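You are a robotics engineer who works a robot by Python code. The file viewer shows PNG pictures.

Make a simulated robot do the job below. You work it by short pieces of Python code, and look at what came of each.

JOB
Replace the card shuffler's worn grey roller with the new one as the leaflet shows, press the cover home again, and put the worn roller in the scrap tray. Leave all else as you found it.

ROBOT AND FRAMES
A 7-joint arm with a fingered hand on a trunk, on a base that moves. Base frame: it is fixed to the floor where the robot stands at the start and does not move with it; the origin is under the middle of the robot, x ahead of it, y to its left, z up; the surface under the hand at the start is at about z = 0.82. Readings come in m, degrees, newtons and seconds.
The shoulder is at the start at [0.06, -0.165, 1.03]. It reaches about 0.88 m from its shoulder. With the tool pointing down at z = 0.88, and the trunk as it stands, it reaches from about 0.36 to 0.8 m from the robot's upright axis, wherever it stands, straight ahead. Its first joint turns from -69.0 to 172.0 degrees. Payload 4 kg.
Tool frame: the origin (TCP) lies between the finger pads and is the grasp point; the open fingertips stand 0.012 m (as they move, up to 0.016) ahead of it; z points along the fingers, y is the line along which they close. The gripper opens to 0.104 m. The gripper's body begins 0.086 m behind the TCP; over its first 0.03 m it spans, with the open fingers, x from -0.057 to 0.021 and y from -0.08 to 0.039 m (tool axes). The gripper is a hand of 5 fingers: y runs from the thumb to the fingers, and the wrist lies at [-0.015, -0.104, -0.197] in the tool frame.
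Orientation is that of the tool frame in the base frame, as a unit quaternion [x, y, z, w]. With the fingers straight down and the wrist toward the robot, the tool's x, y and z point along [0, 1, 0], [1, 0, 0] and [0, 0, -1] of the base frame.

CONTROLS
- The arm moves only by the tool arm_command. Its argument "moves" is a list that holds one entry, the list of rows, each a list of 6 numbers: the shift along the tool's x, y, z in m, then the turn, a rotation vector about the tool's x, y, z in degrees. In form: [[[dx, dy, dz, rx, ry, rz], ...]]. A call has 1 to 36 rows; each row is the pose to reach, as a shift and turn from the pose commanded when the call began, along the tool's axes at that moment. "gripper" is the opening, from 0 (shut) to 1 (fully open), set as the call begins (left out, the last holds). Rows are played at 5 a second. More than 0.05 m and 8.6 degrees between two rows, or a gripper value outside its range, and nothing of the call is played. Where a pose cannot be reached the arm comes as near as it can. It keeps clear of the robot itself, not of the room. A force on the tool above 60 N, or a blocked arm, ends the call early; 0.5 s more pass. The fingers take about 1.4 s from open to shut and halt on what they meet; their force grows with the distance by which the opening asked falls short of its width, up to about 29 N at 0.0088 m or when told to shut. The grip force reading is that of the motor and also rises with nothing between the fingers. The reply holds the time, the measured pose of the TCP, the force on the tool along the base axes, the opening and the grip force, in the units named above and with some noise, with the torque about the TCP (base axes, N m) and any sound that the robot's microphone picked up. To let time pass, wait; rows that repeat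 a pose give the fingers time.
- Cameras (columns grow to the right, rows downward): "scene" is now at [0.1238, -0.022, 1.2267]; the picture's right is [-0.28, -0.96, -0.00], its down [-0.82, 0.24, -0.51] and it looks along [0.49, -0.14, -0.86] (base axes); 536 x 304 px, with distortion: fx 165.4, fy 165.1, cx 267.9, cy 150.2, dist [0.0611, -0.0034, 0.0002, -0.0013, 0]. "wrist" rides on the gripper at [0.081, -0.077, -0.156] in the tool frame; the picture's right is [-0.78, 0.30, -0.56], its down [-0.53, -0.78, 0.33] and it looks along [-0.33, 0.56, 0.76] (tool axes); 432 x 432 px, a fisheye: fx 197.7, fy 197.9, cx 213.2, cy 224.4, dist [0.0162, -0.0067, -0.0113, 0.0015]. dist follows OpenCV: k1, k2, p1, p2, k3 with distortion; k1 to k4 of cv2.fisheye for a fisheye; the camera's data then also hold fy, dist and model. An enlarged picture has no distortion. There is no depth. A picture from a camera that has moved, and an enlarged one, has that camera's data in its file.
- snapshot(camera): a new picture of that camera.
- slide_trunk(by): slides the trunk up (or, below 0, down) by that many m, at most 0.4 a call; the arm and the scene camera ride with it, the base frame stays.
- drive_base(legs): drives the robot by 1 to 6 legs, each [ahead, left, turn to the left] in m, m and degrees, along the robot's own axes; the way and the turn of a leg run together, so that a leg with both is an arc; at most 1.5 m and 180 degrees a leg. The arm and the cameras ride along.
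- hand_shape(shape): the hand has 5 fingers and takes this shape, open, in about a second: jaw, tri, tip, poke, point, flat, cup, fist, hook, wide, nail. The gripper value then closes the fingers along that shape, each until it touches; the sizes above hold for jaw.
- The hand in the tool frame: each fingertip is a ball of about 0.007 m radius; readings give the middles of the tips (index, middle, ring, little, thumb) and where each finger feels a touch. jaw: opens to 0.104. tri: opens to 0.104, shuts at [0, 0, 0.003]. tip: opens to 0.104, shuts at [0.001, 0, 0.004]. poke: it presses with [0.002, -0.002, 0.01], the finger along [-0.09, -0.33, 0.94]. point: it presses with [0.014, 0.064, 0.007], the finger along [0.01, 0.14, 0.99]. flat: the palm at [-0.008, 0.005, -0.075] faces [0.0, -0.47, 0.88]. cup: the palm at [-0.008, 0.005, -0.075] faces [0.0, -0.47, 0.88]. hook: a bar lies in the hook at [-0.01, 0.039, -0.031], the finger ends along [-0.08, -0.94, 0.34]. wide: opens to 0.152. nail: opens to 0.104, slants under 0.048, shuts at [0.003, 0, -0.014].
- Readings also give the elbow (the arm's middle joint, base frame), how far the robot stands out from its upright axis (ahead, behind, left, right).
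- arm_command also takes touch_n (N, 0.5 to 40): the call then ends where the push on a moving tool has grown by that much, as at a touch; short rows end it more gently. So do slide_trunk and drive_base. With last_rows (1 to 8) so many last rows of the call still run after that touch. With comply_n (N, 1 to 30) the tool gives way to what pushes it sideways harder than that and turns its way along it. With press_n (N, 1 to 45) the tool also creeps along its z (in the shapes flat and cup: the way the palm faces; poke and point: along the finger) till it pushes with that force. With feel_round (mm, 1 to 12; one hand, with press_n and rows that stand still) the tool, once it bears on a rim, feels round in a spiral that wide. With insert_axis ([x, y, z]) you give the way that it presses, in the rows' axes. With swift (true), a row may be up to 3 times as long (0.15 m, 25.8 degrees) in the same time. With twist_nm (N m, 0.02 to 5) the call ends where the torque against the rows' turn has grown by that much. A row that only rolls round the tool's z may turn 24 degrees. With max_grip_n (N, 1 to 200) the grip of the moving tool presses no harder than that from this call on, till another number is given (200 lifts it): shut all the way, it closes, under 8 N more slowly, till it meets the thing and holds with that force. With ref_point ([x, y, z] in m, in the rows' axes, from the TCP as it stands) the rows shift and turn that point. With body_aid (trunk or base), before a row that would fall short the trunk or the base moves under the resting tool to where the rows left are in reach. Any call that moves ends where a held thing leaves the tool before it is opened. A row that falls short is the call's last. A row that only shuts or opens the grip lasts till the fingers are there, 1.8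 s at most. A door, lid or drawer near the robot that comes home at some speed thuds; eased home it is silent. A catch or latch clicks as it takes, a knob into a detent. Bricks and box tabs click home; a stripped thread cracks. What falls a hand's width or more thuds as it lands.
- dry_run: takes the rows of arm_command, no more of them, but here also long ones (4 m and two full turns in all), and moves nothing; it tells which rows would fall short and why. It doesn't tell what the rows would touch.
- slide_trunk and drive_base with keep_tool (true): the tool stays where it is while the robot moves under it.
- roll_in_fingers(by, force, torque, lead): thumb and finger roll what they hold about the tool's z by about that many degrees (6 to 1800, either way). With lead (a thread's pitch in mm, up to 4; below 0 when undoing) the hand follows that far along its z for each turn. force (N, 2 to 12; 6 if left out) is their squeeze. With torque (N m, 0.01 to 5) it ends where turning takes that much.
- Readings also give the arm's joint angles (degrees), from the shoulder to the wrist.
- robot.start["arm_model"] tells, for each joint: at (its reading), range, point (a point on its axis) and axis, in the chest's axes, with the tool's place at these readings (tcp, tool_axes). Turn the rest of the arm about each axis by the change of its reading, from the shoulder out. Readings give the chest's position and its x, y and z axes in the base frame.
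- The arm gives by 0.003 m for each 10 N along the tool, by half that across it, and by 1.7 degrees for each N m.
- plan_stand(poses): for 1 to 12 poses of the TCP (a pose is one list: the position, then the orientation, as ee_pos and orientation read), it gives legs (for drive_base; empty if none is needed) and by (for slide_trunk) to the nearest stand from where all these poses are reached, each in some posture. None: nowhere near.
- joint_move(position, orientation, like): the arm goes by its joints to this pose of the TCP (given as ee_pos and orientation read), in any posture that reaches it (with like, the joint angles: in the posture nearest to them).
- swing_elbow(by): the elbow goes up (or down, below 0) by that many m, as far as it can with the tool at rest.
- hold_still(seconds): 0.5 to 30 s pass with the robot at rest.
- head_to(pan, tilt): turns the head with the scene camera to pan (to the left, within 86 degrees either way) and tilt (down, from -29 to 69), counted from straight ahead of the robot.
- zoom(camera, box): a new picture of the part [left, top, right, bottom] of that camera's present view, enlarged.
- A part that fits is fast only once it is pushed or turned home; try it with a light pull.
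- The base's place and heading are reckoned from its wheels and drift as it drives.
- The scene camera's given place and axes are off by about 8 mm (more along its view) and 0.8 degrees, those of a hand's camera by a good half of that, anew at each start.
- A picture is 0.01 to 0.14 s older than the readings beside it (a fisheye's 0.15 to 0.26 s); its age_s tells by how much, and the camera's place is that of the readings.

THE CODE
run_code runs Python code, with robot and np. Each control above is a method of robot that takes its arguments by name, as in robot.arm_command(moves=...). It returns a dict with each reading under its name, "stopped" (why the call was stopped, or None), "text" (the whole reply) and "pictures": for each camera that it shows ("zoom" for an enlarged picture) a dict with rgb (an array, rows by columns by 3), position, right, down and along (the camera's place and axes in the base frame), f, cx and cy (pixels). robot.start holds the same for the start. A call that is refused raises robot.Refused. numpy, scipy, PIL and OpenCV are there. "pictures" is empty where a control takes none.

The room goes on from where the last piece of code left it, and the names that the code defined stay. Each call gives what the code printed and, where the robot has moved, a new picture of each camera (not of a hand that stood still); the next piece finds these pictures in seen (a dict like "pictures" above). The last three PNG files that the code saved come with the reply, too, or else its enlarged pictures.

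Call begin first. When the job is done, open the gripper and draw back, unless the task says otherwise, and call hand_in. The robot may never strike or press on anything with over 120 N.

Request:
begin()

```text
The code runs in /workdir/runs/start0.
clock: 0.0
ee_pos: [0.5191, 0.0569, 1.133]
orientation: [0.707, 0.708, 0.0, -0.002]
wrist_force: [-0.6, 0.4, -1.2]
moment: [0.02, 0.01, 0.02]
opening: 0.1037
finger_force: 0.0
shape: jaw
fingertips: [[0.0054, 0.0584, 0.0035], [-0.0106, 0.0587, 0.0041], [-0.0278, 0.0595, 0.0006], [-0.0433, 0.0579, -0.0184], [0.0001, -0.0586, 0.0022]]
joint angles: [120.0, 16.3, -75.5, 86.8, -97.6, 102.1, -111.1]
elbow: [0.3438, -0.2418, 1.2003]
trunk travel left (down, up): [-0.525, 0.385]
robot x, y, heading: [-0.0018, -0.0004, -0.2]
stands out: [0.595, 0.24, 0.24, 0.314]
chest position: [0.0028, -0.0002, 1.0311]
chest axes: [[1.0, 0.0, -0.0027], [0.0, 1.0, 0.0013], [0.0027, -0.0013, 1.0]]
head pan, tilt: [-16.1, 58.8]
at 0 s; pictures: scene, wrist
```

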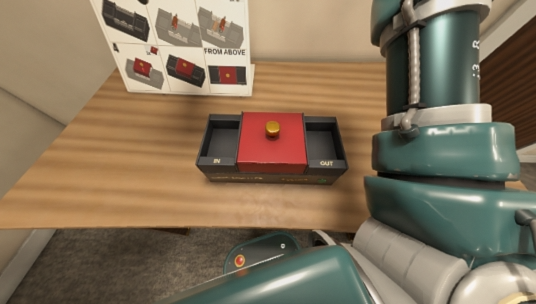

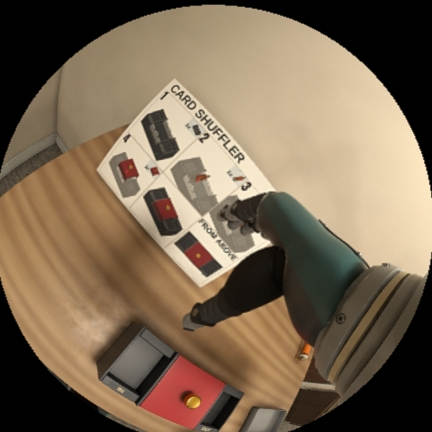

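```python
print(robot.start.keys())
print(robot.start['arm_model'])
for k,v in robot.start['pictures'].items():
    print(k,{a:b for a,b in v.items() if a!='rgb'})
from PIL import Image
r=robot.zoom(camera='wrist',box=[90,70,290,290]); Image.fromarray(r['pictures']['zoom']['rgb']).save('a.png')
print(r['text'])
r=robot.zoom(camera='scene',box=[90,0,270,110]); Image.fromarray(r['pictures']['zoom']['rgb']).save('b.png')
r=robot.zoom(camera='scene',box=[180,90,360,200]); Image.fromarray(r['pictures']['zoom']['rgb']).save('c.png')
print(r['text'])
```

```text
dict_keys(['stopped', 'text', 'clock', 'ee_pos', 'orientation', 'wrist_force', 'moment', 'opening', 'finger_force', 'shape', 'fingertips', 'joint angles', 'elbow', 'trunk travel left (down, up)', 'robot x, y, heading', 'stands out', 'chest position', 'chest axes', 'head pan, tilt', 'pictures', 'arm_model'])
{'at': [120.03, 16.34, -75.49, 86.83, -97.58, 102.06, -111.13], 'range': [[-66.0, 170.0], [-23.0, 147.0], [-147.0, 147.0], [2.0, 144.0], [-164.0, 164.0], [-115.0, 115.0], [-172.0, 172.0]], 'point': [[0.0572, -0.0937, 0.0002], [0.0572, -0.1637, 0.0003], [0.1418, -0.1923, 0.0495], [0.3415, -0.2405, 0.1715], [0.3738, -0.1537, 0.2195], [0.4075, 0.0449, 0.3018], [0.4408, 0.0448, 0.258]], 'axis': [[0.0, -1.0, 0.0013], [0.5028, -0.0011, -0.8644], [0.8295, -0.2807, 0.4829], [-0.5477, -0.2393, 0.8017], [0.1551, 0.9126, 0.3784], [-0.7428, 0.3603, -0.5644], [0.6046, -0.0014, -0.7966]], 'slides': [False, False, False, False, False, False, False], 'tcp': [0.5127, 0.0596, 0.1049], 'tool_axes': [[0.0007, 1.0, -0.0012], [1.0, -0.0007, 0.0034], [0.0034, -0.0012, -1.0]]}
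scene {'position': array([ 0.1238, -0.022 ,  1.2267]), 'right': array([-2.780e-01, -9.606e-01, -5.000e-04]), 'down': array([-0.8234,  0.2386, -0.5149]), 'along': array([ 0.4948, -0.1427, -0.8572]), 'f': 165.4, 'cx': 267.9, 'cy': 150.2, 'fy': 165.1, 'dist': array([ 0.0611, -0.0034,  0.0002, -0.0013,  0.    ]), 'model': 'radial', 'age_s': 0.026}
wrist {'position': array([0.4424, 0.138 , 1.2884]), 'right': array([ 0.2956, -0.7776,  0.5549]), 'down': array([-0.7782, -0.5329, -0.3321]), 'along': array([ 0.554 , -0.3337, -0.7628]), 'f': 197.7, 'cx': 213.2, 'cy': 224.4, 'fy': 197.9, 'dist': array([ 0.0162, -0.0067, -0.0113,  0.0015]), 'model': 'fisheye', 'age_s': 0.191}
1.36 times; it has an f, cx and cy of its own
2.80 times; it has an f, cx and cy of its own
at 0 s; pictures: a.png, b.png, c.png
```

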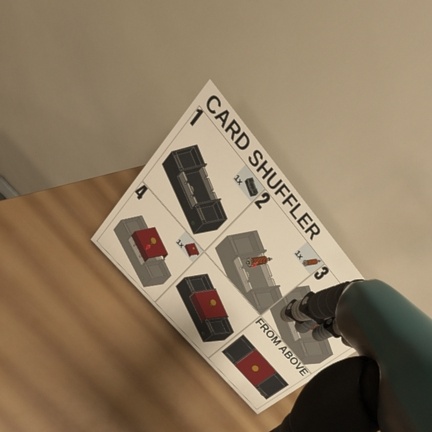

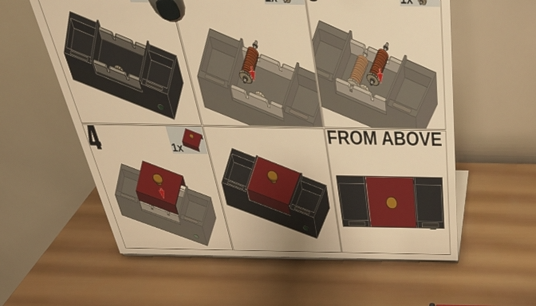

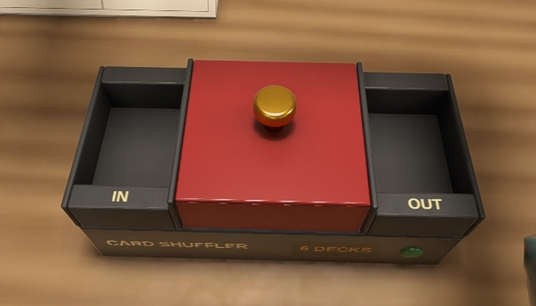

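```python
def save(r,name,key='zoom'):
    Image.fromarray(r['pictures'][key]['rgb']).save(name)
r=robot.head_to(pan=15,tilt=35)
print(r['text'])
save(r,'a.png','scene')
```

```text
clock: 1.4
ee_pos: [0.5193, 0.0568, 1.133]
orientation: [0.707, 0.708, 0.0, -0.002]
wrist_force: [-0.5, -0.1, -0.4]
moment: [0.01, 0.0, -0.03]
opening: 0.1037
finger_force: 0.1
shape: jaw
fingertips: [[0.0054, 0.0584, 0.0035], [-0.0106, 0.0587, 0.0041], [-0.0278, 0.0595, 0.0006], [-0.0433, 0.0579, -0.0184], [0.0001, -0.0586, 0.0022]]
joint angles: [120.0, 16.4, -75.5, 86.8, -97.5, 102.0, -111.1]
elbow: [0.3438, -0.2418, 1.2003]
trunk travel left (down, up): [-0.525, 0.385]
robot x, y, heading: [-0.0018, -0.0004, -0.2]
stands out: [0.595, 0.24, 0.24, 0.314]
chest position: [0.0028, -0.0002, 1.0311]
chest axes: [[1.0, 0.0, -0.0027], [0.0, 1.0, 0.0013], [0.0027, -0.0013, 1.0]]
head pan, tilt: [15.0, 34.9]
Traceback (most recent call last):
  File "code2", line 5, in <module>
    save(r,'a.png','scene')
    ~~~~^^^^^^^^^^^^^^^^^^^
  File "code2", line 2, in save
    Image.fromarray(r['pictures'][key]['rgb']).save(name)
                    ~~~~~~~~~~~~~^^^^^
KeyError: 'scene'
at 1 s; pictures: scene, wrist
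```

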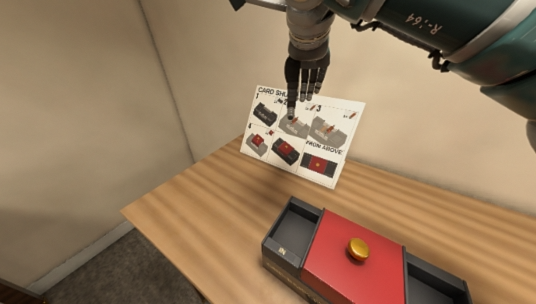

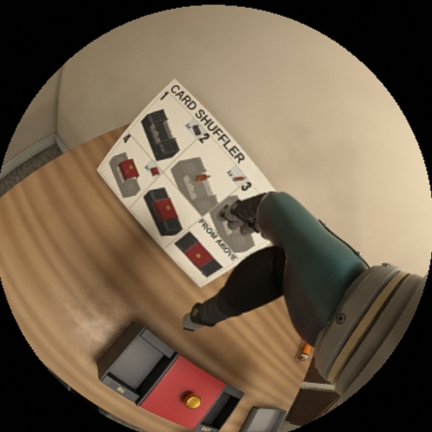

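```python
from scipy.spatial.transform import Rotation as Rot, Slerp
import cv2, time
np.set_printoptions(precision=4,suppress=True,linewidth=160)
S={}
def upd(r):
    S['r']=r
    if 'ee_pos' in r:
        S['p']=np.array(r['ee_pos']);S['R']=Rot.from_quat(r['orientation'])
    return r
def st(r=None):
    r=r or S['r']
    print('t',r.get('clock'),'stop:',r.get('stopped'),'| pos',r.get('ee_pos'),'q',r.get('orientation'),'F',r.get('wrist_force'),'M',r.get('moment'),'open',r.get('opening'),'ff',r.get('finger_force'),'J',r.get('joint angles'))
    known=['clock','ee_pos','orientation','wrist_force','moment','opening','finger_force','shape','fingertips','joint angles','elbow','trunk travel','robot x, y','stands out','chest ','head pan']
    for l in r['text'].split('\n'):
        if not any(l.startswith(k) for k in known): print('   >',l)
upd(r)
CMD={'p':np.array(r['ee_pos']),'R':Rot.from_quat(r['orientation'])}
def mkrows(p0,R0,wps,step=0.03,astep=6.0):
    rows=[];pa,Ra=p0,R0
    for (p1,R1) in wps:
        p1=np.array(p1,float)
        d=np.linalg.norm(p1-pa); a=np.degrees((Ra.inv()*R1).magnitude())
        n=max(1,int(np.ceil(max(d/step,a/astep)-1e-9)))
        rv=(Ra.inv()*R1).as_rotvec()
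        for i in range(1,n+1):
            s=i/n
            p=pa+(p1-pa)*s; R=Ra*Rot.from_rotvec(rv*s)
            rows.append(list(R0.inv().apply(p-p0))+list(np.degrees((R0.inv()*R).as_rotvec())))
        pa,Ra=p1,R1
    return [[float(x) for x in w] for w in rows]
def go(p=None,R=None,step=0.03,astep=6.0,hold=0,quiet=False,base='meas',**kw):
    p0,R0=(S['p'],S['R']) if base=='meas' else (CMD['p'],CMD['R'])
    if p is None:p=p0
    if R is None:R=R0
    rows=mkrows(p0,R0,[(p,R)],step,astep)
    rows+= [rows[-1]]*hold
    assert len(rows)<=36,len(rows)
    r=upd(robot.arm_command(moves=[rows],**kw))
    CMD['p']=np.array(p,float);CMD['R']=R
    if not quiet: st(r)
    return r
def dry(p,R):
    rows=mkrows(S['p'],S['R'],[(p,R)],0.05,8)
    r=robot.dry_run(moves=[rows]); print(r['text']); return r
Rdown=Rot.from_matrix(np.array([[0,1,0],[1,0,0],[0,0,-1]]).T)
def Rz(a): return Rot.from_euler('z',a,degrees=True)
def Ry(a): return Rot.from_euler('y',a,degrees=True)
def Rx(a): return Rot.from_euler('x',a,degrees=True)
def zoom(cam,box,name=None):
    r=robot.zoom(camera=cam,box=[int(b) for b in box]); P=r['pictures']['zoom']
    if name: Image.fromarray(P['rgb']).save(name)
    return P
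dry([0.5,-0.25,1.133],Rdown)
go([0.5,-0.25,1.133],Rdown)
zoom('scene',[235,75,375,195],'a.png');
```

```text
every row is in reach
fingertips at the last pose, as now bent (base frame): [[0.556, -0.243, 1.131], [0.557, -0.26, 1.13], [0.557, -0.277, 1.134], [0.554, -0.292, 1.153], [0.439, -0.249, 1.131]]
t 4.0 stop: None | pos [0.4971, -0.2491, 1.1321] q [0.707, 0.708, 0.001, -0.002] F [0.1, 0.0, 0.2] M [0.0, 0.0, 0.0] open 0.1037 ff 0.1 J [120.8, 59.1, -74.7, 99.5, -91.5, 100.4, -140.1]
   > joints allow a turn about the tool's z of: [110.0, -30.0]
at 4 s; pictures: scene, wrist, a.png
```

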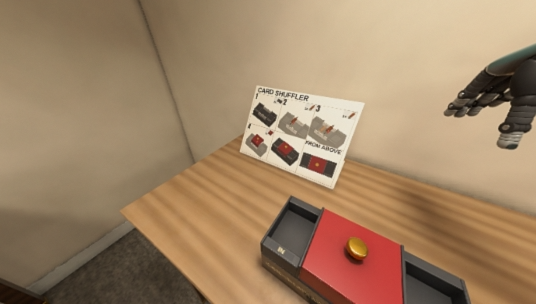

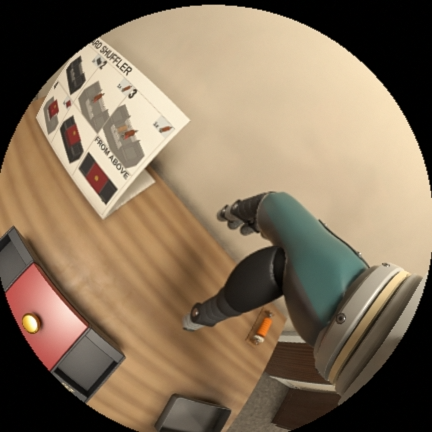

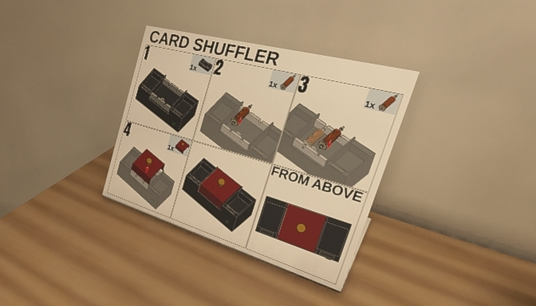

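```python
zoom('scene',[250,90,315,135],'a.png');
zoom('scene',[300,95,365,155],'b.png');
zoom('scene',[240,125,340,185],'c.png');
for n in 'abc':
    im=Image.open(n+'.png'); im.resize((im.width*2,im.height*2),Image.LANCZOS).save(n+'.png')
```

```text
at 4 s; pictures: a.png, b.png, c.png
```

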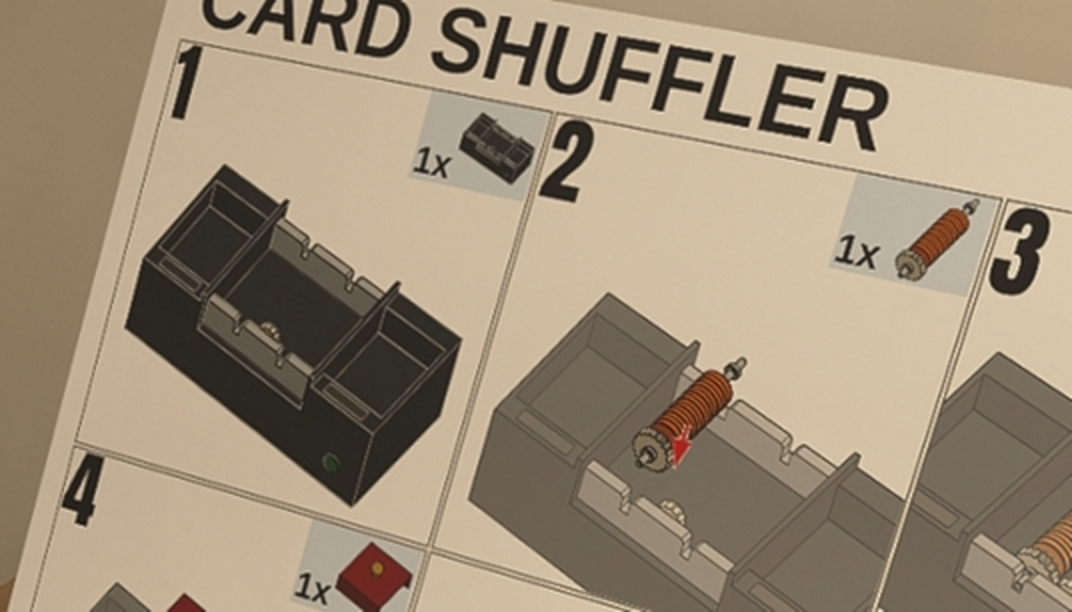

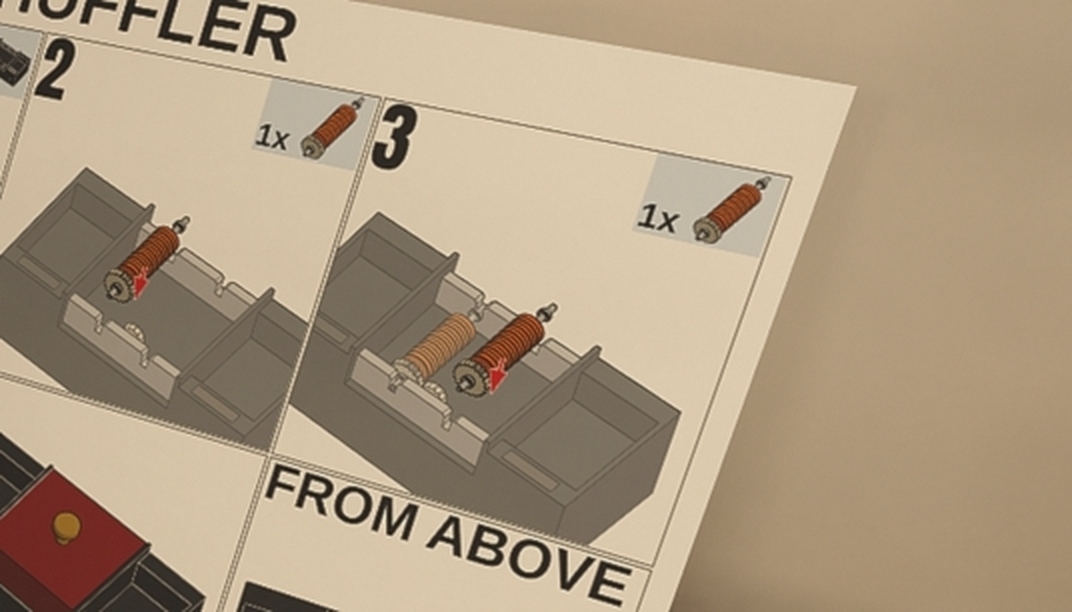

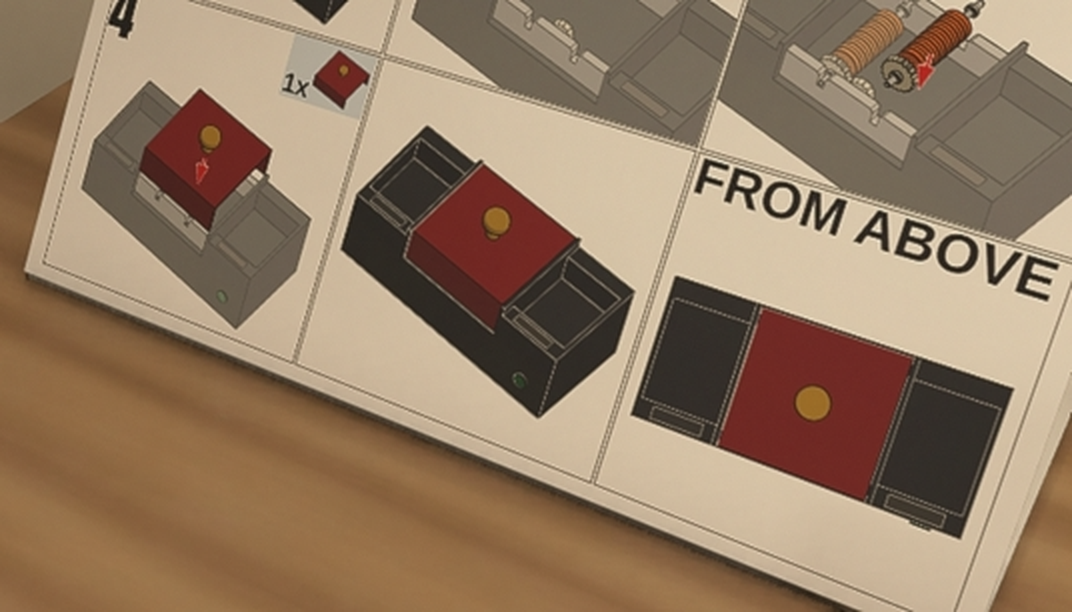

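```python
zoom('wrist',[130,270,310,432],'a.png');
r=upd(robot.head_to(pan=-45,tilt=50))
```

```text
at 6 s; pictures: scene, wrist, a.png
```

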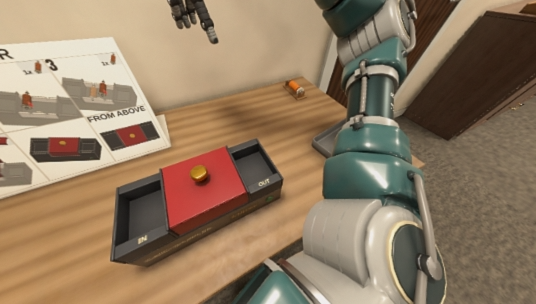

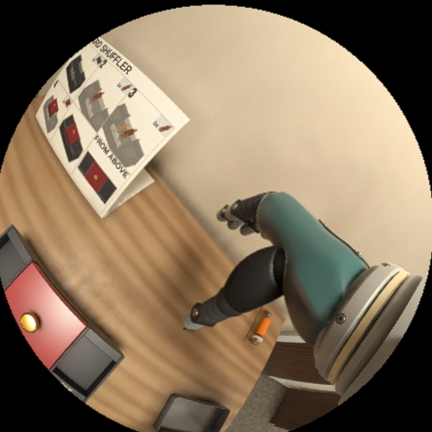

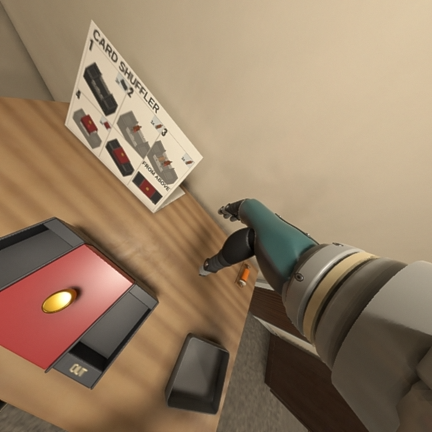

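```python
def ray(P,u,v):
    K=np.array([[P['f'],0,P['cx']],[0,P.get('fy',P['f']),P['cy']],[0,0,1.]])
    pt=np.array([[[u,v]]],float)
    if P.get('model')=='fisheye':
        x=(u-P['cx'])/P['f'];y=(v-P['cy'])/P['fy'];td=np.hypot(x,y);k=P['dist'];t=td
        for _ in range(30): t=td/(1+k[0]*t**2+k[1]*t**4+k[2]*t**6+k[3]*t**8)
        c=np.array([x/td*np.sin(t),y/td*np.sin(t),np.cos(t)]) if td>1e-9 else np.array([0,0,1.])
    elif P.get('model')=='radial':
        x,y=cv2.undistortPoints(pt,K,np.array(P['dist']))[0,0]; c=np.array([x,y,1])
    else:
        c=np.array([(u-P['cx'])/P['f'],(v-P['cy'])/P.get('fy',P['f']),1])
    d=c[0]*np.array(P['right'])+c[1]*np.array(P['down'])+c[2]*np.array(P['along'])
    return np.array(P['position']),d/np.linalg.norm(d)
def onz(P,u,v,z):
    o,d=ray(P,u,v); return o+d*(z-o[2])/d[2]
def proj(P,X):
    X=np.array(X,float)-np.array(P['position']); c=np.array([X@P['right'],X@P['down'],X@P['along']])
    if P.get('model')=='fisheye':
        rr=np.hypot(c[0],c[1]);t=np.arctan2(rr,c[2]);k=P['dist'];td=t*(1+k[0]*t**2+k[1]*t**4+k[2]*t**6+k[3]*t**8)
        return np.array([P['cx']+P['f']*td*c[0]/rr,P['cy']+P['fy']*td*c[1]/rr])
    x,y=c[0]/c[2],c[1]/c[2]
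    if P.get('model')=='radial':
        k1,k2,p1,p2,k3=P['dist'];r2=x*x+y*y;s=1+k1*r2+k2*r2*r2+k3*r2**3
        x,y=x*s+2*p1*x*y+p2*(r2+2*x*x),y*s+p1*(r2+2*y*y)+2*p2*x*y
    return np.array([P['cx']+P['f']*x,P['cy']+P.get('fy',P['f'])*y])
def tri(obs):
    A=np.zeros((3,3));b=np.zeros(3);rs=[ray(*o) for o in obs]
    for o,d in rs:
        M=np.eye(3)-np.outer(d,d);A+=M;b+=M@o
    X=np.linalg.solve(A,b)
    return X,[round(float(np.linalg.norm(np.cross(X-o,d))),4) for o,d in rs]
def up(name,k=2):
    im=Image.open(name); im.resize((im.width*k,im.height*k),Image.LANCZOS).save(name)
Z1=zoom('scene',[270,70,325,105],'a.png')
Z2=zoom('wrist',[235,300,290,355],'b.png')
Z3=zoom('wrist',[160,375,220,432],'c.png')
print({a:b for a,b in Z2.items() if a!='rgb'})
sc=seen['scene'];wr=seen['wrist'];s0=robot.start['pictures']['scene'];w0=robot.start['pictures']['wrist']
print('knob',tri([(sc,200,173),(wr,30,322),(s0,272,127),(w0,192,401)]))
print('roller',tri([(sc,294,88),(wr,262,328)]))
print(onz(sc,294,88,.835))
for u,v in [(0,227),(190,227),(360,230),(100,65),(360,62)]: print(onz(s0,u,v,.82))
```

```text
{'position': array([ 0.4195, -0.1676,  1.2868]), 'right': array([ 0.2964, -0.7753,  0.5577]), 'down': array([-0.777 , -0.5353, -0.3312]), 'along': array([ 0.5554, -0.3351, -0.7611]), 'f': 1029.5, 'cx': -93.2, 'cy': -414.4, 'age_s': 0.163}
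knob (array([ 0.3261, -0.092 ,  0.962 ]), [0.0019, 0.0028, 0.0028, 0.0025])
roller (array([ 0.5199, -0.6416,  0.8438]), [0.0029, 0.0029])
[ 0.5279 -0.6496  0.835 ]
[0.3346 0.4868 0.82  ]
[0.2167 0.1294 0.82  ]
[ 0.1081 -0.2259  0.82  ]
[0.8983 0.4158 0.82  ]
[ 0.6546 -0.5628  0.82  ]
at 6 s; pictures: a.png, b.png, c.png
```

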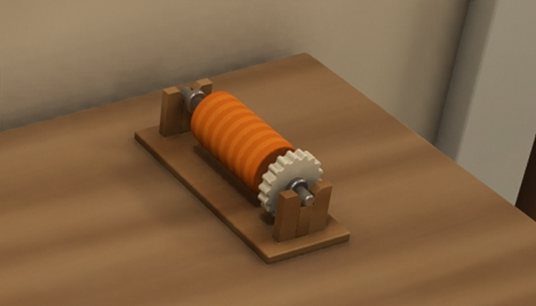

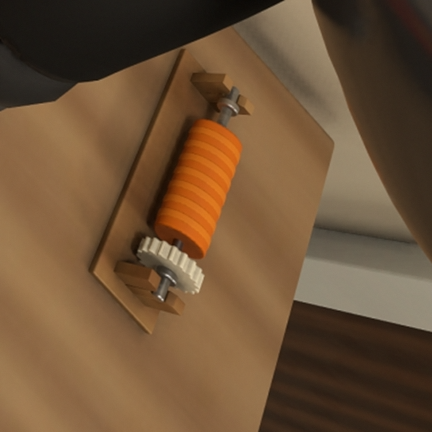

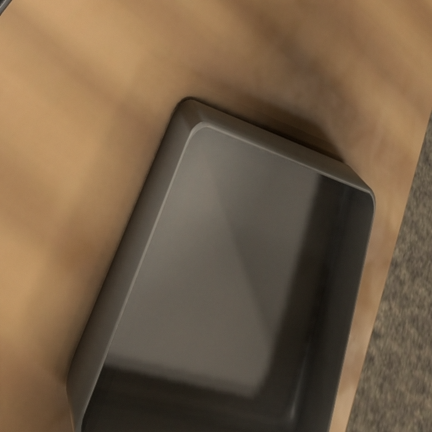

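```python
AM=robot.start['arm_model']
at=np.array(AM['at']);rng=np.array(AM['range']);pts=np.array(AM['point']);axs=np.array(AM['axis']);axs/=np.linalg.norm(axs,axis=1)[:,None]
T0=np.array(AM['tcp']);A0=Rot.from_matrix(np.array(AM['tool_axes']).T)
def fk(q,full=False):
    R=np.eye(3);t=np.zeros(3);P=[];Ax=[]
    for i in range(7):
        P.append(R@pts[i]+t);Ax.append(R@axs[i])
        Ri=cv2.Rodrigues(axs[i]*np.radians(q[i]-at[i]))[0]
        t=t+R@(pts[i]-Ri@pts[i]);R=R@Ri
    p=R@T0+t;Rt=R@A0.as_matrix()
    return (p,Rt,np.array(P),np.array(Ax)) if full else (p,Rt)
p,Rt=fk(S['r']['joint angles']);print(p+S['r']['chest position'],S['p'],Rot.from_matrix(Rt).as_quat())
def ik(p,R,q0,iters=80):
    q=np.array(q0,float);Rm=R.as_matrix()
    for _ in range(iters):
        pp,Rt,P,Ax=fk(q,True)
        e=np.r_[p-pp,0.3*cv2.Rodrigues(Rm@Rt.T)[0].ravel()]
        if np.linalg.norm(e)<2e-4:return q,True
        J=np.vstack([np.cross(Ax,pp-P).T,0.3*Ax.T])
        dq=np.degrees(J.T@np.linalg.solve(J@J.T+1e-3*np.eye(6),e))
        dq*=min(1,20/np.abs(dq).max())
        q=np.clip(q+dq,rng[:,0],rng[:,1])
    return q,False
def margin(q): return np.minimum(q-rng[:,0],rng[:,1]-q).min()
# cover corners
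Zc=zoom('scene',[100,125,300,275],'a.png');up('a.png')
Zw=zoom('wrist',[0,215,135,410],'b.png');up('b.png')
print(S['r']['text'])
```

```text
[ 0.4936 -0.2469  1.1352] [ 0.4967 -0.2492  1.132 ] [ 0.7075  0.7067 -0.0004  0.0038]
clock: 5.7
ee_pos: [0.4967, -0.2492, 1.132]
orientation: [0.707, 0.707, -0.001, 0.0]
wrist_force: [0.5, 0.1, -0.4]
moment: [-0.01, -0.03, -0.01]
opening: 0.1037
finger_force: 0.1
shape: jaw
fingertips: [[0.0054, 0.0584, 0.0035], [-0.0106, 0.0587, 0.0041], [-0.0278, 0.0595, 0.0006], [-0.0433, 0.0579, -0.0184], [0.0001, -0.0586, 0.0022]]
joint angles: [120.9, 59.1, -74.7, 99.7, -91.7, 100.5, -140.1]
elbow: [0.221, -0.4451, 1.1332]
trunk travel left (down, up): [-0.525, 0.385]
robot x, y, heading: [-0.0018, -0.0004, -0.2]
stands out: [0.573, 0.24, 0.24, 0.524]
chest position: [0.0023, -0.0028, 1.0294]
chest axes: [[1.0, 0.0, -0.002], [0.0, 1.0, 0.0033], [0.002, -0.0033, 1.0]]
head pan, tilt: [-45.1, 49.9]
at 6 s; pictures: a.png, b.png
```

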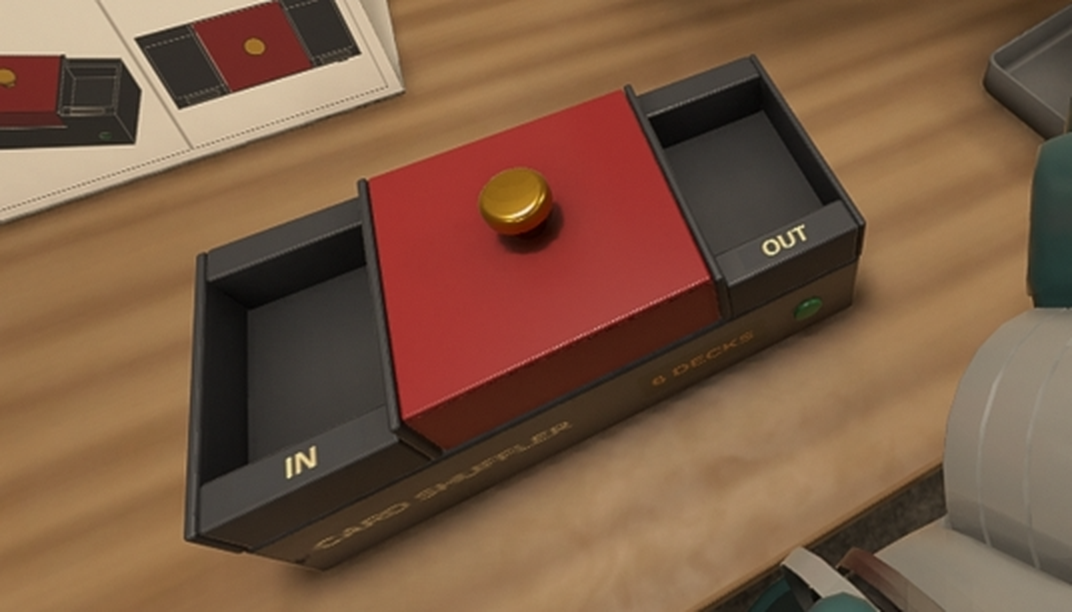

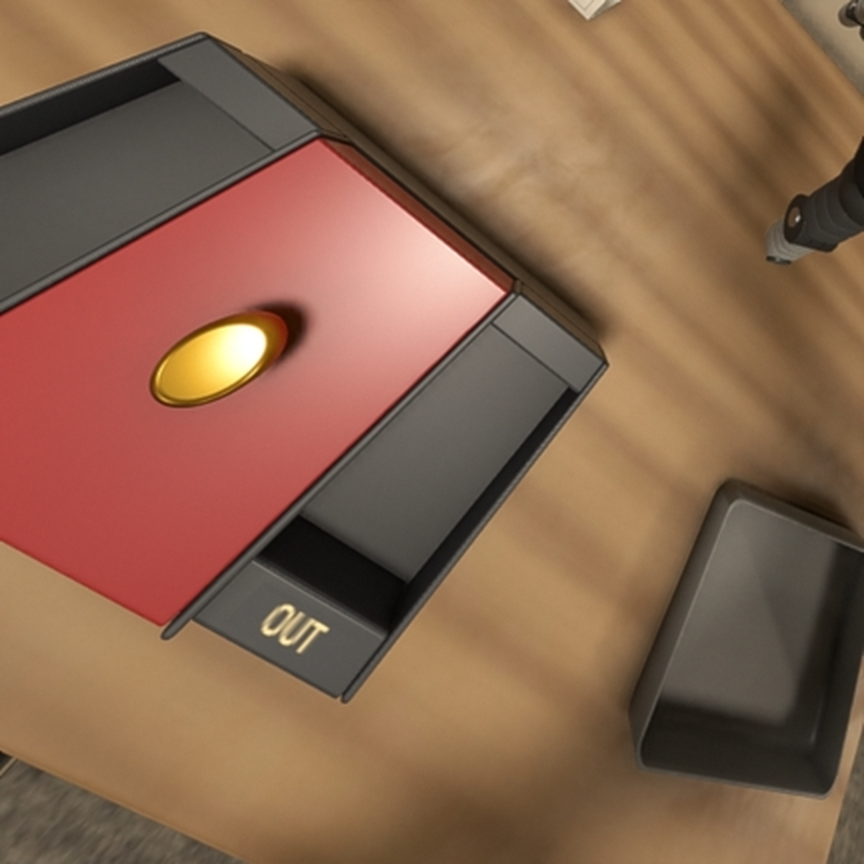

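```python
h=lambda u,v:((u+.5)/2-.5,(v+.5)/2-.5)
for n,a,b in [('BL',(369,182),(321,139)),('BR',(624,90),(511,293)),('FR',(712,278),(163,627)),('knob',(514,194),(211,364)),('boxBR',(753,57),(606,363)),('boxFR',(862,222),(345,699)),('boxBL',(201,256),(203,35))]:
    print(n,tri([(Zc,*h(*a)),(Zw,*h(*b))]))
print('FL',onz(Zc,*h(403,419),.935))
print('foot',onz(Zc,*h(322,570),.82),onz(Zc,*h(853,305),.82))
for a in [(728,480),(640,768),(828,797)]: print('tray',onz(Zw,*h(*a),.85))
for a in [(135,133),(268,261),(349,238)]: print('cradle',onz(Z1,*a,.824))
print('tablecorner',onz(Z1,307,53,.82),onz(Z1,535,220,.82),onz(Z1,0,130,.82))
print('leaflet',onz(Zc,*h(403,93),.82),onz(Zc,*h(0,222),.82))
```

```text
BL (array([ 0.4093, -0.0481,  0.9398]), [0.0016, 0.0016])
BR (array([ 0.3691, -0.1788,  0.9389]), [0.0018, 0.0018])
FR (array([ 0.2427, -0.1379,  0.9418]), [0.0017, 0.0017])
knob (array([ 0.3249, -0.0934,  0.9715]), [0.0013, 0.0013])
boxBR (array([ 0.3462, -0.2564,  0.9257]), [0.001, 0.001])
boxFR (array([ 0.2176, -0.2155,  0.9293]), [0.002, 0.002])
boxBL (array([0.4347, 0.0298, 0.9302]), [0.0009, 0.0009])
FL [ 0.2888 -0.0063  0.935 ]
foot [0.3149 0.0765 0.82  ] [ 0.2195 -0.2173  0.82  ]
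tray [ 0.2774 -0.4196  0.85  ]
tray [ 0.1402 -0.4213  0.85  ]
tray [ 0.1182 -0.5932  0.85  ]
cradle [ 0.5936 -0.6444  0.824 ]
cradle [ 0.4665 -0.5999  0.824 ]
cradle [ 0.4503 -0.6442  0.824 ]
tablecorner [ 0.587  -0.7892  0.82  ] [ 0.3959 -0.7301  0.82  ] [ 0.6531 -0.6     0.82  ]
leaflet [ 0.5945 -0.0953  0.82  ] [0.6779 0.1544 0.82  ]
at 6 s; pictures: none, as the robot has not moved
```

```python
YAW=-17.4
U=Rz(YAW).apply([1,0,0]);V=Rz(YAW).apply([0,1,0]);Zv=np.array([0,0,1.])
RA=Rz(YAW+90)*Rdown
tg={'knob':[.325,-.093,.96],'up':[.325,-.093,1.06],'roll':[.325,-.093,.91],'cradle':[.522,-.644,.85],'tray':[.2,-.51,.86],'park':list(0.53*U-0.2*V+0.89*Zv)}
rs=np.random.default_rng(0)
def sols(p,R,n=12):
    out=[]
    for i in range(n):
        q0=np.array([60,40,-30,80,0,0,0])+rs.normal(0,1,7)*[30,20,40,15,70,40,70]
        q,ok=ik(p,R,np.clip(q0,rng[:,0],rng[:,1]))
        if ok: out.append(q)
    return sorted(out,key=lambda q:-margin(q))
for (bx,by,hd,tz) in [(0,0,0,0.15),(0,0,0,0.3),(-.1,.03,-17.4,0.2),(-.1,-.05,0,0.2),(-.05,-.15,15,0.2)]:
    print('stand',bx,by,hd,tz)
    for k,p in tg.items():
        pc=Rz(-hd).apply(np.array(p)-[bx,by,1.03+tz]);ss=sols(pc,Rz(-hd)*RA)
        print('  ',k,len(ss),(np.round(ss[0]),round(margin(ss[0])),np.round(fk(ss[0],True)[2][3],2)) if ss else None)
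```

```text
stand 0 0 0 0.15
   knob 7 (array([-30., 137.,  12., 142., -48.,   7., 142.]), 2, array([ 0.2 , -0.39,  0.21]))
   up 9 (array([ -9., 140.,  11., 140., -14.,  24., 121.]), 4, array([ 0.12, -0.38,  0.26]))
   roll 7 (array([-42., 141.,  10., 140., -27.,  -3., 116.]), 4, array([ 0.25, -0.37,  0.19]))
   cradle 0 None
   tray 12 (array([ 45., 113., -90.,  93., -29.,  64.,  56.]), 34, array([-0.03, -0.48,  0.08]))
   park 12 (array([ 62.,  82., -74.,  94., -58.,  63., 107.]), 50, array([ 0.12, -0.5 , -0.03]))
stand 0 0 0 0.3
   knob 8 (array([ 43.,  68., -76., 132.,  64., -43., -11.]), 12, array([ 0.16, -0.47, -0.1 ]))
   up 10 (array([ 57.,  72., -71., 140.,  79., -52.,  -8.]), 4, array([ 0.16, -0.48, -0.06]))
   roll 12 (array([ 28.,  64., -66., 126.,  61., -42., -18.]), 18, array([ 0.14, -0.46, -0.14]))
   cradle 0 None
   tray 12 (array([ 29.,  93., -94.,  77., -13.,  53.,  36.]), 53, array([ 0.06, -0.5 ,  0.  ]))
   park 9 (array([ 41.,  71., -69.,  80., -58.,  53.,  93.]), 62, array([ 0.15, -0.48, -0.09]))
stand -0.1 0.03 -17.4 0.2
   knob 10 (array([ 85.,  43., -97., 110., 101., -48., -30.]), 34, array([ 0.32, -0.38, -0.02]))
   up 9 (array([ 87.,  43., -82., 111., 105., -62., -25.]), 33, array([ 0.32, -0.38, -0.01]))
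   roll 10 (array([ 45.,  35., -54., 107.,  78., -74., -34.]), 37, array([ 0.27, -0.35, -0.19]))
   cradle 0 None
   tray 7 (array([  75.,   72., -103.,   67.,  -45.,   73.,   69.]), 42, array([ 0.18, -0.48, -0.03]))
   park 12 (array([ 78.,  35., -96.,  45., -50.,  72.,  89.]), 43, array([ 0.34, -0.34, -0.06]))
stand -0.1 -0.05 0 0.2
   knob 11 (array([ 51.,  50., -57., 121.,  77., -66., -12.]), 23, array([ 0.24, -0.41, -0.14]))
   up 8 (array([ 53.,  42., -39., 123.,  82., -87.,  -7.]), 21, array([ 0.27, -0.38, -0.15]))
   roll 8 (array([ 30.,  40., -39., 119.,  66., -76., -21.]), 25, array([ 0.2 , -0.37, -0.22]))
   cradle 0 None
   tray 9 (array([-38.,  62.,  33.,  91., -75.,  83.,  89.]), 28, array([-0.02, -0.47, -0.13]))
   park 10 (array([ 51.,  59., -56.,  75., -74.,  69., 111.]), 46, array([ 0.21, -0.45, -0.11]))
stand -0.05 -0.15 15 0.2
   knob 8 (array([ 24.,  38., -30., 136.,  55., -87.,   2.]), 8, array([ 0.18, -0.36, -0.24]))
   up 8 (array([ 52.,  47., -41., 137.,  74., -86.,  17.]), 7, array([ 0.26, -0.4 , -0.14]))
   roll 9 (array([ 16.,  38., -32., 132.,  49., -80.,  -3.]), 12, array([ 0.15, -0.37, -0.26]))
   cradle 0 None
   tray 11 (array([ 15., 117., -90., 115.,  11.,  34.,  26.]), 29, array([ 0.02, -0.47,  0.13]))
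   park 10 (array([ -2.,  73., -10., 104., -81.,  57., 129.]), 40, array([ 0.07, -0.49, -0.1 ]))
at 6 s; pictures: none, as the robot has not moved
```

```python
r=upd(robot.slide_trunk(by=0.2));st()
robot.head_to(pan=86,tilt=60);r=robot.snapshot(camera='scene');save(r,'a.png','scene')
robot.head_to(pan=-86,tilt=50);r=robot.snapshot(camera='scene');save(r,'b.png','scene')
r=upd(robot.head_to(pan=-20,tilt=62))
```

```text
t 8.8 stop: None | pos [0.4961, -0.2503, 1.3318] q [0.707, 0.707, -0.001, 0.0] F [0.8, -0.4, 0.0] M [-0.04, 0.02, 0.03] open 0.1037 ff 0.0 J [121.1, 59.1, -75.0, 99.7, -91.6, 100.5, -140.1]
at 16 s; pictures: scene, wrist, a.png, b.png
```

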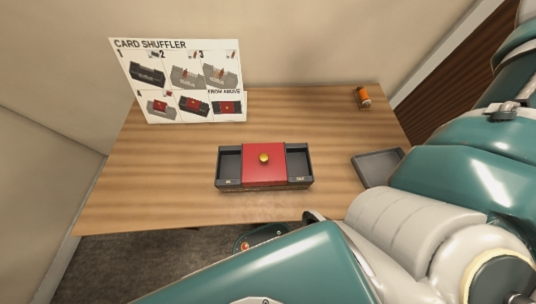

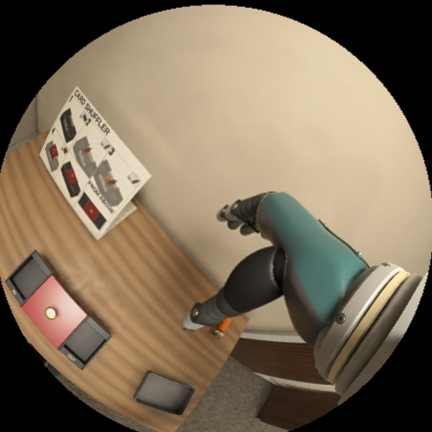

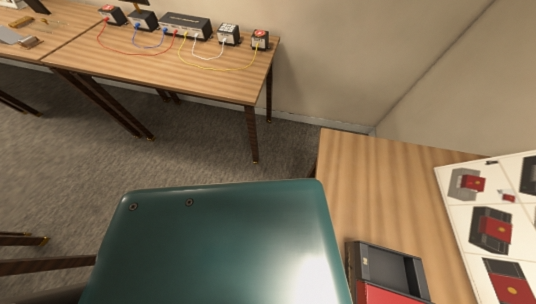

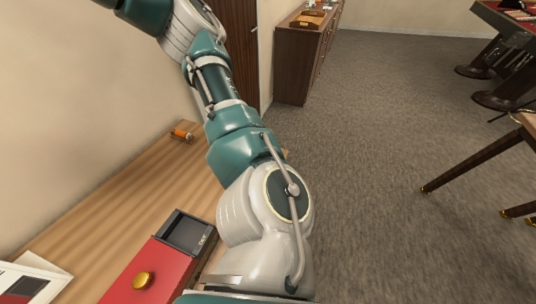

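```python
robot.head_to(pan=86,tilt=66);r=robot.snapshot(camera='scene');PL=r['pictures']['scene'];save(r,'a.png','scene');up('a.png')
robot.head_to(pan=-86,tilt=66);r=robot.snapshot(camera='scene');PR=r['pictures']['scene'];save(r,'b.png','scene');up('b.png')
def grid(P,name,z=0):
    im=np.array(Image.open(name))
    for x in np.arange(-1.2,0.61,0.2):
        for y in np.arange(-1.2,1.21,0.2):
            X=np.array([x,y,z])
            if (X-P['position'])@P['along']<0.5: continue
            u,v=proj(P,X)*2
            if 0<u<1072 and 0<v<608:
                cv2.circle(im,(int(u),int(v)),2,(255,255,0),-1);cv2.putText(im,'%.1f,%.1f'%(x,y),(int(u),int(v)),0,0.3,(255,255,255))
    Image.fromarray(im).save(name)
grid(PL,'a.png');grid(PR,'b.png')
r=upd(robot.head_to(pan=-10,tilt=60))
```

```text
at 23 s; pictures: scene, wrist, a.png, b.png
```

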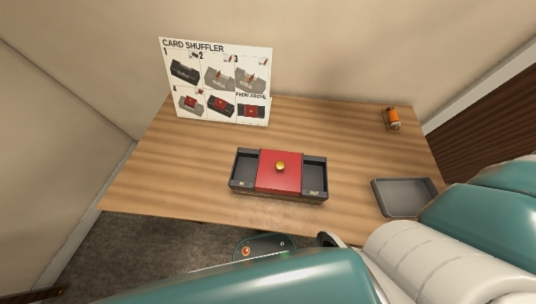

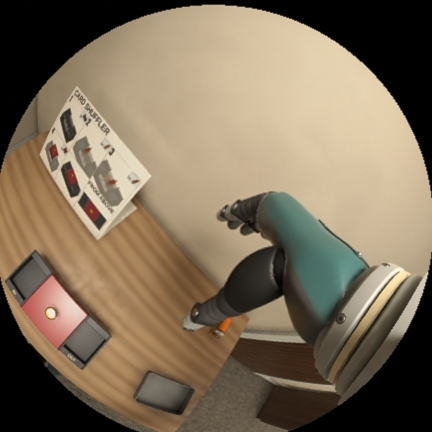

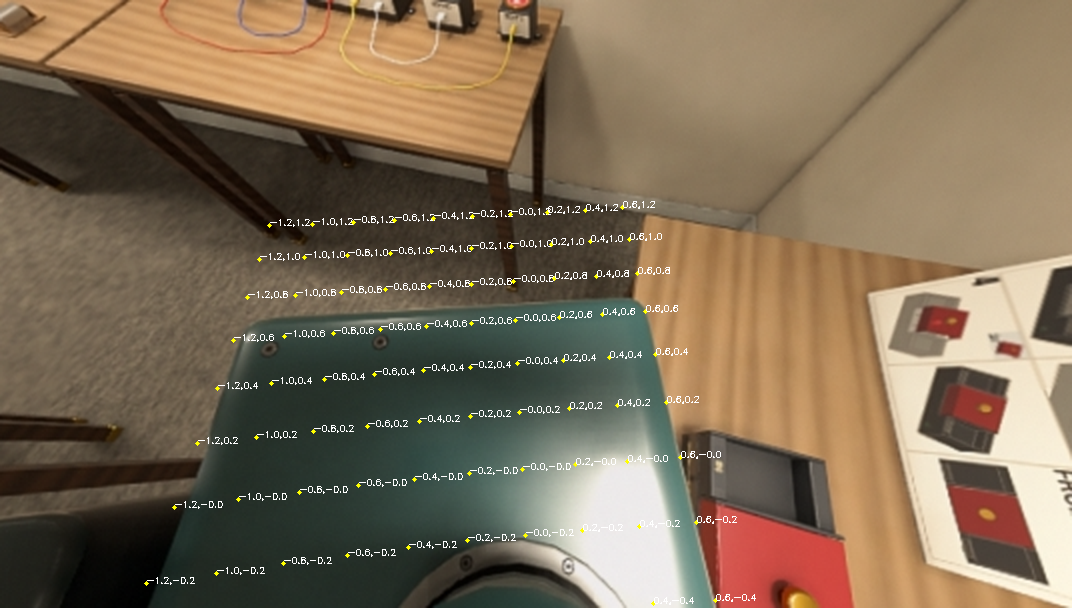

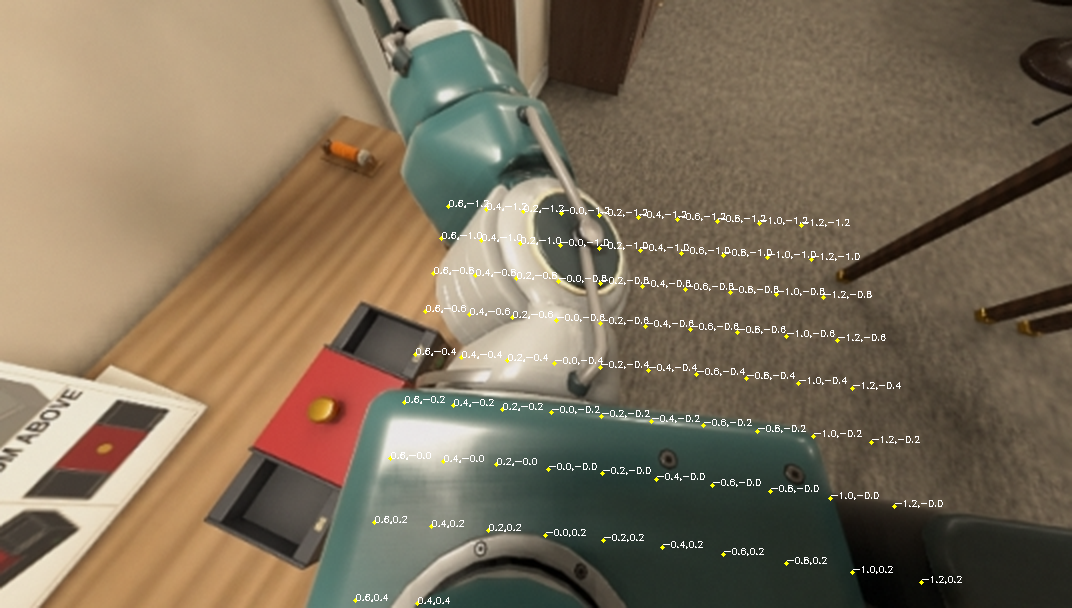

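```python
r=upd(robot.drive_base(legs=[[-0.10,0.03,-17.2]]));st();print(r['robot x, y, heading'],r['chest position'])
r=upd(robot.head_to(pan=0,tilt=55))
dry([.33,-.12,1.15],RA)
```

```text
t 25.1 stop: None | pos [0.3101, -0.3381, 1.3327] q [0.802, 0.597, 0.0, 0.001] F [0.7, 0.8, 0.3] M [0.02, -0.02, -0.02] open 0.1036 ff 0.2 J [121.2, 59.0, -74.9, 99.5, -91.6, 100.5, -140.2]
[-0.0895, 0.0445, -17.1] [-0.0924, 0.0397, 1.2281]
would fall short: row 8, 9, 10, 11, 12 (row 8: joint 7 at its end (1 is at the shoulder); short by 0.023 m and 7.0 degrees; another posture of the arm reaches the last pose; with body_aid the robot looks for a place from which the rows are in reach)
fingertips at the last pose, as now bent (base frame): [[0.341, -0.062, 1.147], [0.358, -0.066, 1.146], [0.374, -0.071, 1.15], [0.388, -0.078, 1.169], [0.312, -0.175, 1.148]]
at 26 s; pictures: scene, wrist
```

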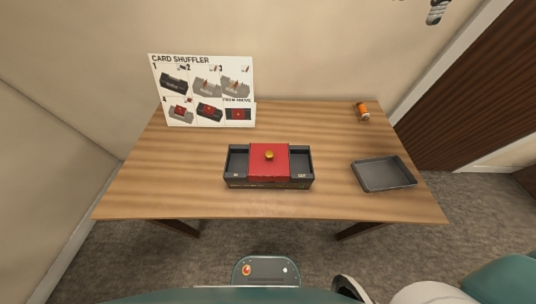

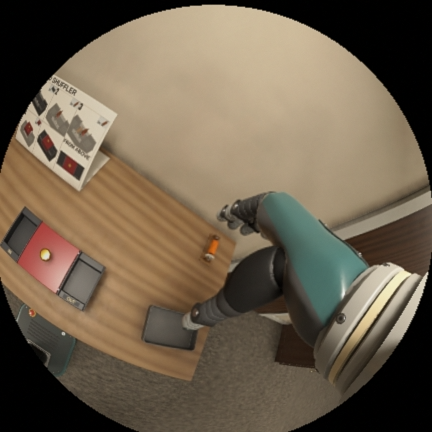

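```python
def chest():
    r=S['r'];return np.array(r['chest position']),Rot.from_matrix(np.array(r['chest axes']).T)
def iks(p,R,n=16):
    c,Rc=chest();return sols(Rc.inv().apply(np.array(p)-c),Rc.inv()*R,n)
pt=np.array([.345,-.11,1.2])
for q in iks(pt,RA): print(np.round(q),round(margin(q)),fk(q,True)[2][3])
```

```text
[ 129.   41. -112.  100.  -38.   60.  138.] 34 [ 0.273  -0.3704  0.1639]
[ 95.  40. -67. 100. 115. -82. -24.] 33 [ 0.3267 -0.3696  0.0317]
[ 128.   41. -111.  100.  -39.   61.  139.] 33 [ 0.2747 -0.3716  0.16  ]
[ 94.  40. -66. 100. 114. -82. -24.] 33 [ 0.328  -0.3684  0.0285]
[ 121.   42. -102.  100.  -45.   64.  144.] 28 [ 0.2863 -0.378   0.1331]
[ 123.   42. -105.  100.  137.  -63.  -38.] 27 [ 0.2827 -0.3764  0.1415]
[ 86.  36. -54. 100. 108. -90. -21.] 25 [ 0.3411 -0.3517 -0.008 ]
[101.  42. -75. 100. -61.  77. 153.] 19 [ 0.3169 -0.3766  0.0575]
[ 141.   35. -130.  100.  -22.   54.  126.] 17 [ 0.2493 -0.3445  0.2157]
[ 77.  29. -40. 100. -80. 100. 162.] 10 [ 0.3559 -0.3186 -0.0528]
[-42. 143.  55. 100. 154. -56. -51.] 4 [ 0.2554 -0.3528  0.2027]
[-37. 147.  47. 100. -18.  53. 123.] 0 [ 0.2443 -0.3368  0.2263]
[ 151.   25. -147.  100.    0.   52.  108.] 0 [ 0.2235 -0.2951  0.2669]
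at 26 s; pictures: none, as the robot has not moved
```

```python
r=upd(robot.joint_move(position=[float(x) for x in pt],orientation=[float(x) for x in RA.as_quat()],like=[95,40,-67,100,115,-82,-24]));st()
```

```text
t 32.5 stop: None | pos [0.345, -0.1104, 1.1998] q [0.153, 0.988, 0.0, 0.0] F [-0.6, -0.1, 0.4] M [0.06, -0.01, -0.01] open 0.1036 ff 0.1 J [94.8, 40.4, -65.9, 101.0, 114.6, -82.0, -23.1]
at 33 s; pictures: scene, wrist
```

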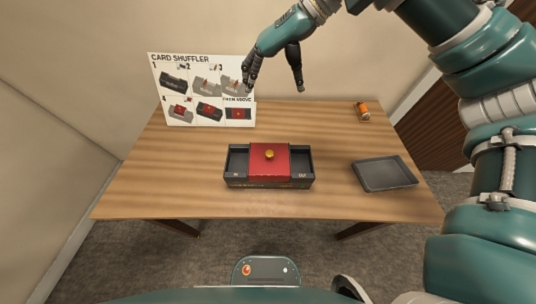

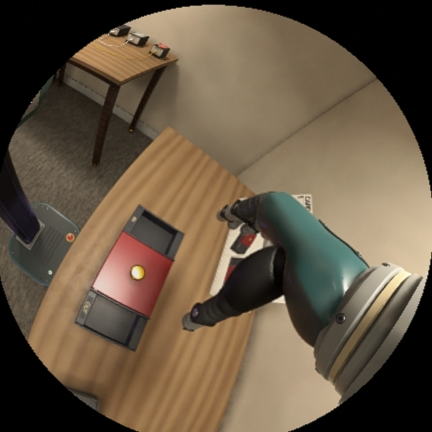

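```python
def zat(cam,X,half,name=None,k=1):
    P=robot.snapshot(camera=cam)['pictures'][cam]
    u,v=proj(P,X);W,H=P['rgb'].shape[1],P['rgb'].shape[0]
    hw=half;hh=half*H/W
    u=min(max(u,hw),W-hw);v=min(max(v,hh),H-hh)
    Z=zoom(cam,[round(u-hw),round(v-hh),round(u+hw),round(v+hh)],name)
    Z=dict(Z);Z['tp']=S['p'].copy();Z['tR']=S['R'];Z['cam']=cam
    if name and k>1: up(name,k)
    return Z
def settle(t=0.6):
    return upd(robot.hold_still(seconds=t))
KN=np.array([.325,-.093,.94])
def about(a,ax): return Rot.from_rotvec(np.radians(a)*np.array(ax))
views=[]
plan=[(KN+[0,0,.14]-0.05*V,RA),
      (KN+[0,0,.12]-0.05*V+0.04*U,Rz(-35)*RA),
      (KN+[0,0,.12]-0.06*V-0.02*U,Rz(25)*RA),
      (KN+[0,0,.12]+0.02*V+0.02*U,about(-25,U)*RA),
      (KN+[0,0,.12]-0.04*V+0.06*U,about(20,V)*about(-20,U)*RA),
      (KN+[0,0,.10]-0.09*V,about(10,U)*RA)]
for i,(p,R) in enumerate(plan):
    go(p,R);settle()
    Z=zat('wrist',KN,70);Z['sc']=zat('scene',KN,50);views.append(Z)
m=np.vstack([np.hstack([v['rgb'] for v in views[:3]]),np.hstack([v['rgb'] for v in views[3:]])])
Image.fromarray(m).save('a.png')
```

```text
t 34.0 stop: None | pos [0.3091, -0.1392, 1.0804] q [0.148, 0.989, 0.001, 0.0] F [0.1, -0.4, 0.4] M [0.0, 0.01, -0.01] open 0.1036 ff 0.1 J [79.7, 51.9, -68.2, 114.0, 107.2, -72.4, -29.3]
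   > joints allow a turn about the tool's z of: [180.0, -160.0]
t 36.6 stop: None | pos [0.3504, -0.1537, 1.0592] q [0.443, 0.897, -0.001, 0.0] F [0.1, -0.3, 0.3] M [-0.03, 0.03, 0.01] open 0.1036 ff 0.0 J [80.9, 53.5, -73.7, 118.8, 82.4, -64.2, 11.3]
   > joints allow a turn about the tool's z of: [150.0, -180.0]
t 39.7 stop: None | pos [0.2879, -0.1436, 1.0595] q [-0.069, 0.998, 0.0, 0.003] F [-0.3, 0.9, 0.3] M [0.02, -0.02, -0.02] open 0.1036 ff 0.1 J [77.6, 49.2, -68.7, 109.4, 116.3, -82.3, -54.8]
   > joints allow a turn about the tool's z of: [200.0, -140.0]
t 42.0 stop: None | pos [0.3504, -0.0803, 1.0611] q [0.15, 0.964, -0.214, -0.036] F [0.0, -0.6, 0.2] M [-0.02, -0.02, 0.0] open 0.1036 ff 0.0 J [91.8, 26.9, -81.9, 101.6, 96.3, -87.0, -13.8]
   > joints allow a turn about the tool's z of: [200.0, -140.0]
t 43.8 stop: None | pos [0.3711, -0.1485, 1.0603] q [0.114, 0.963, -0.146, -0.196] F [0.3, 0.7, -0.8] M [-0.02, 0.0, 0.0] open 0.1036 ff 0.2 J [87.1, 28.2, -78.2, 79.1, 111.5, -97.8, -32.4]
   > joints allow a turn about the tool's z of: [190.0, -50.0]
t 46.2 stop: None | pos [0.297, -0.1781, 1.0404] q [0.156, 0.984, 0.087, 0.014] F [0.6, 0.7, -0.1] M [-0.02, 0.0, 0.02] open 0.1036 ff 0.1 J [68.9, 62.6, -65.3, 113.8, 115.2, -63.6, -45.2]
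   > joints allow a turn about the tool's z of: [180.0, -150.0]
at 47 s; pictures: scene, wrist, a.png
```

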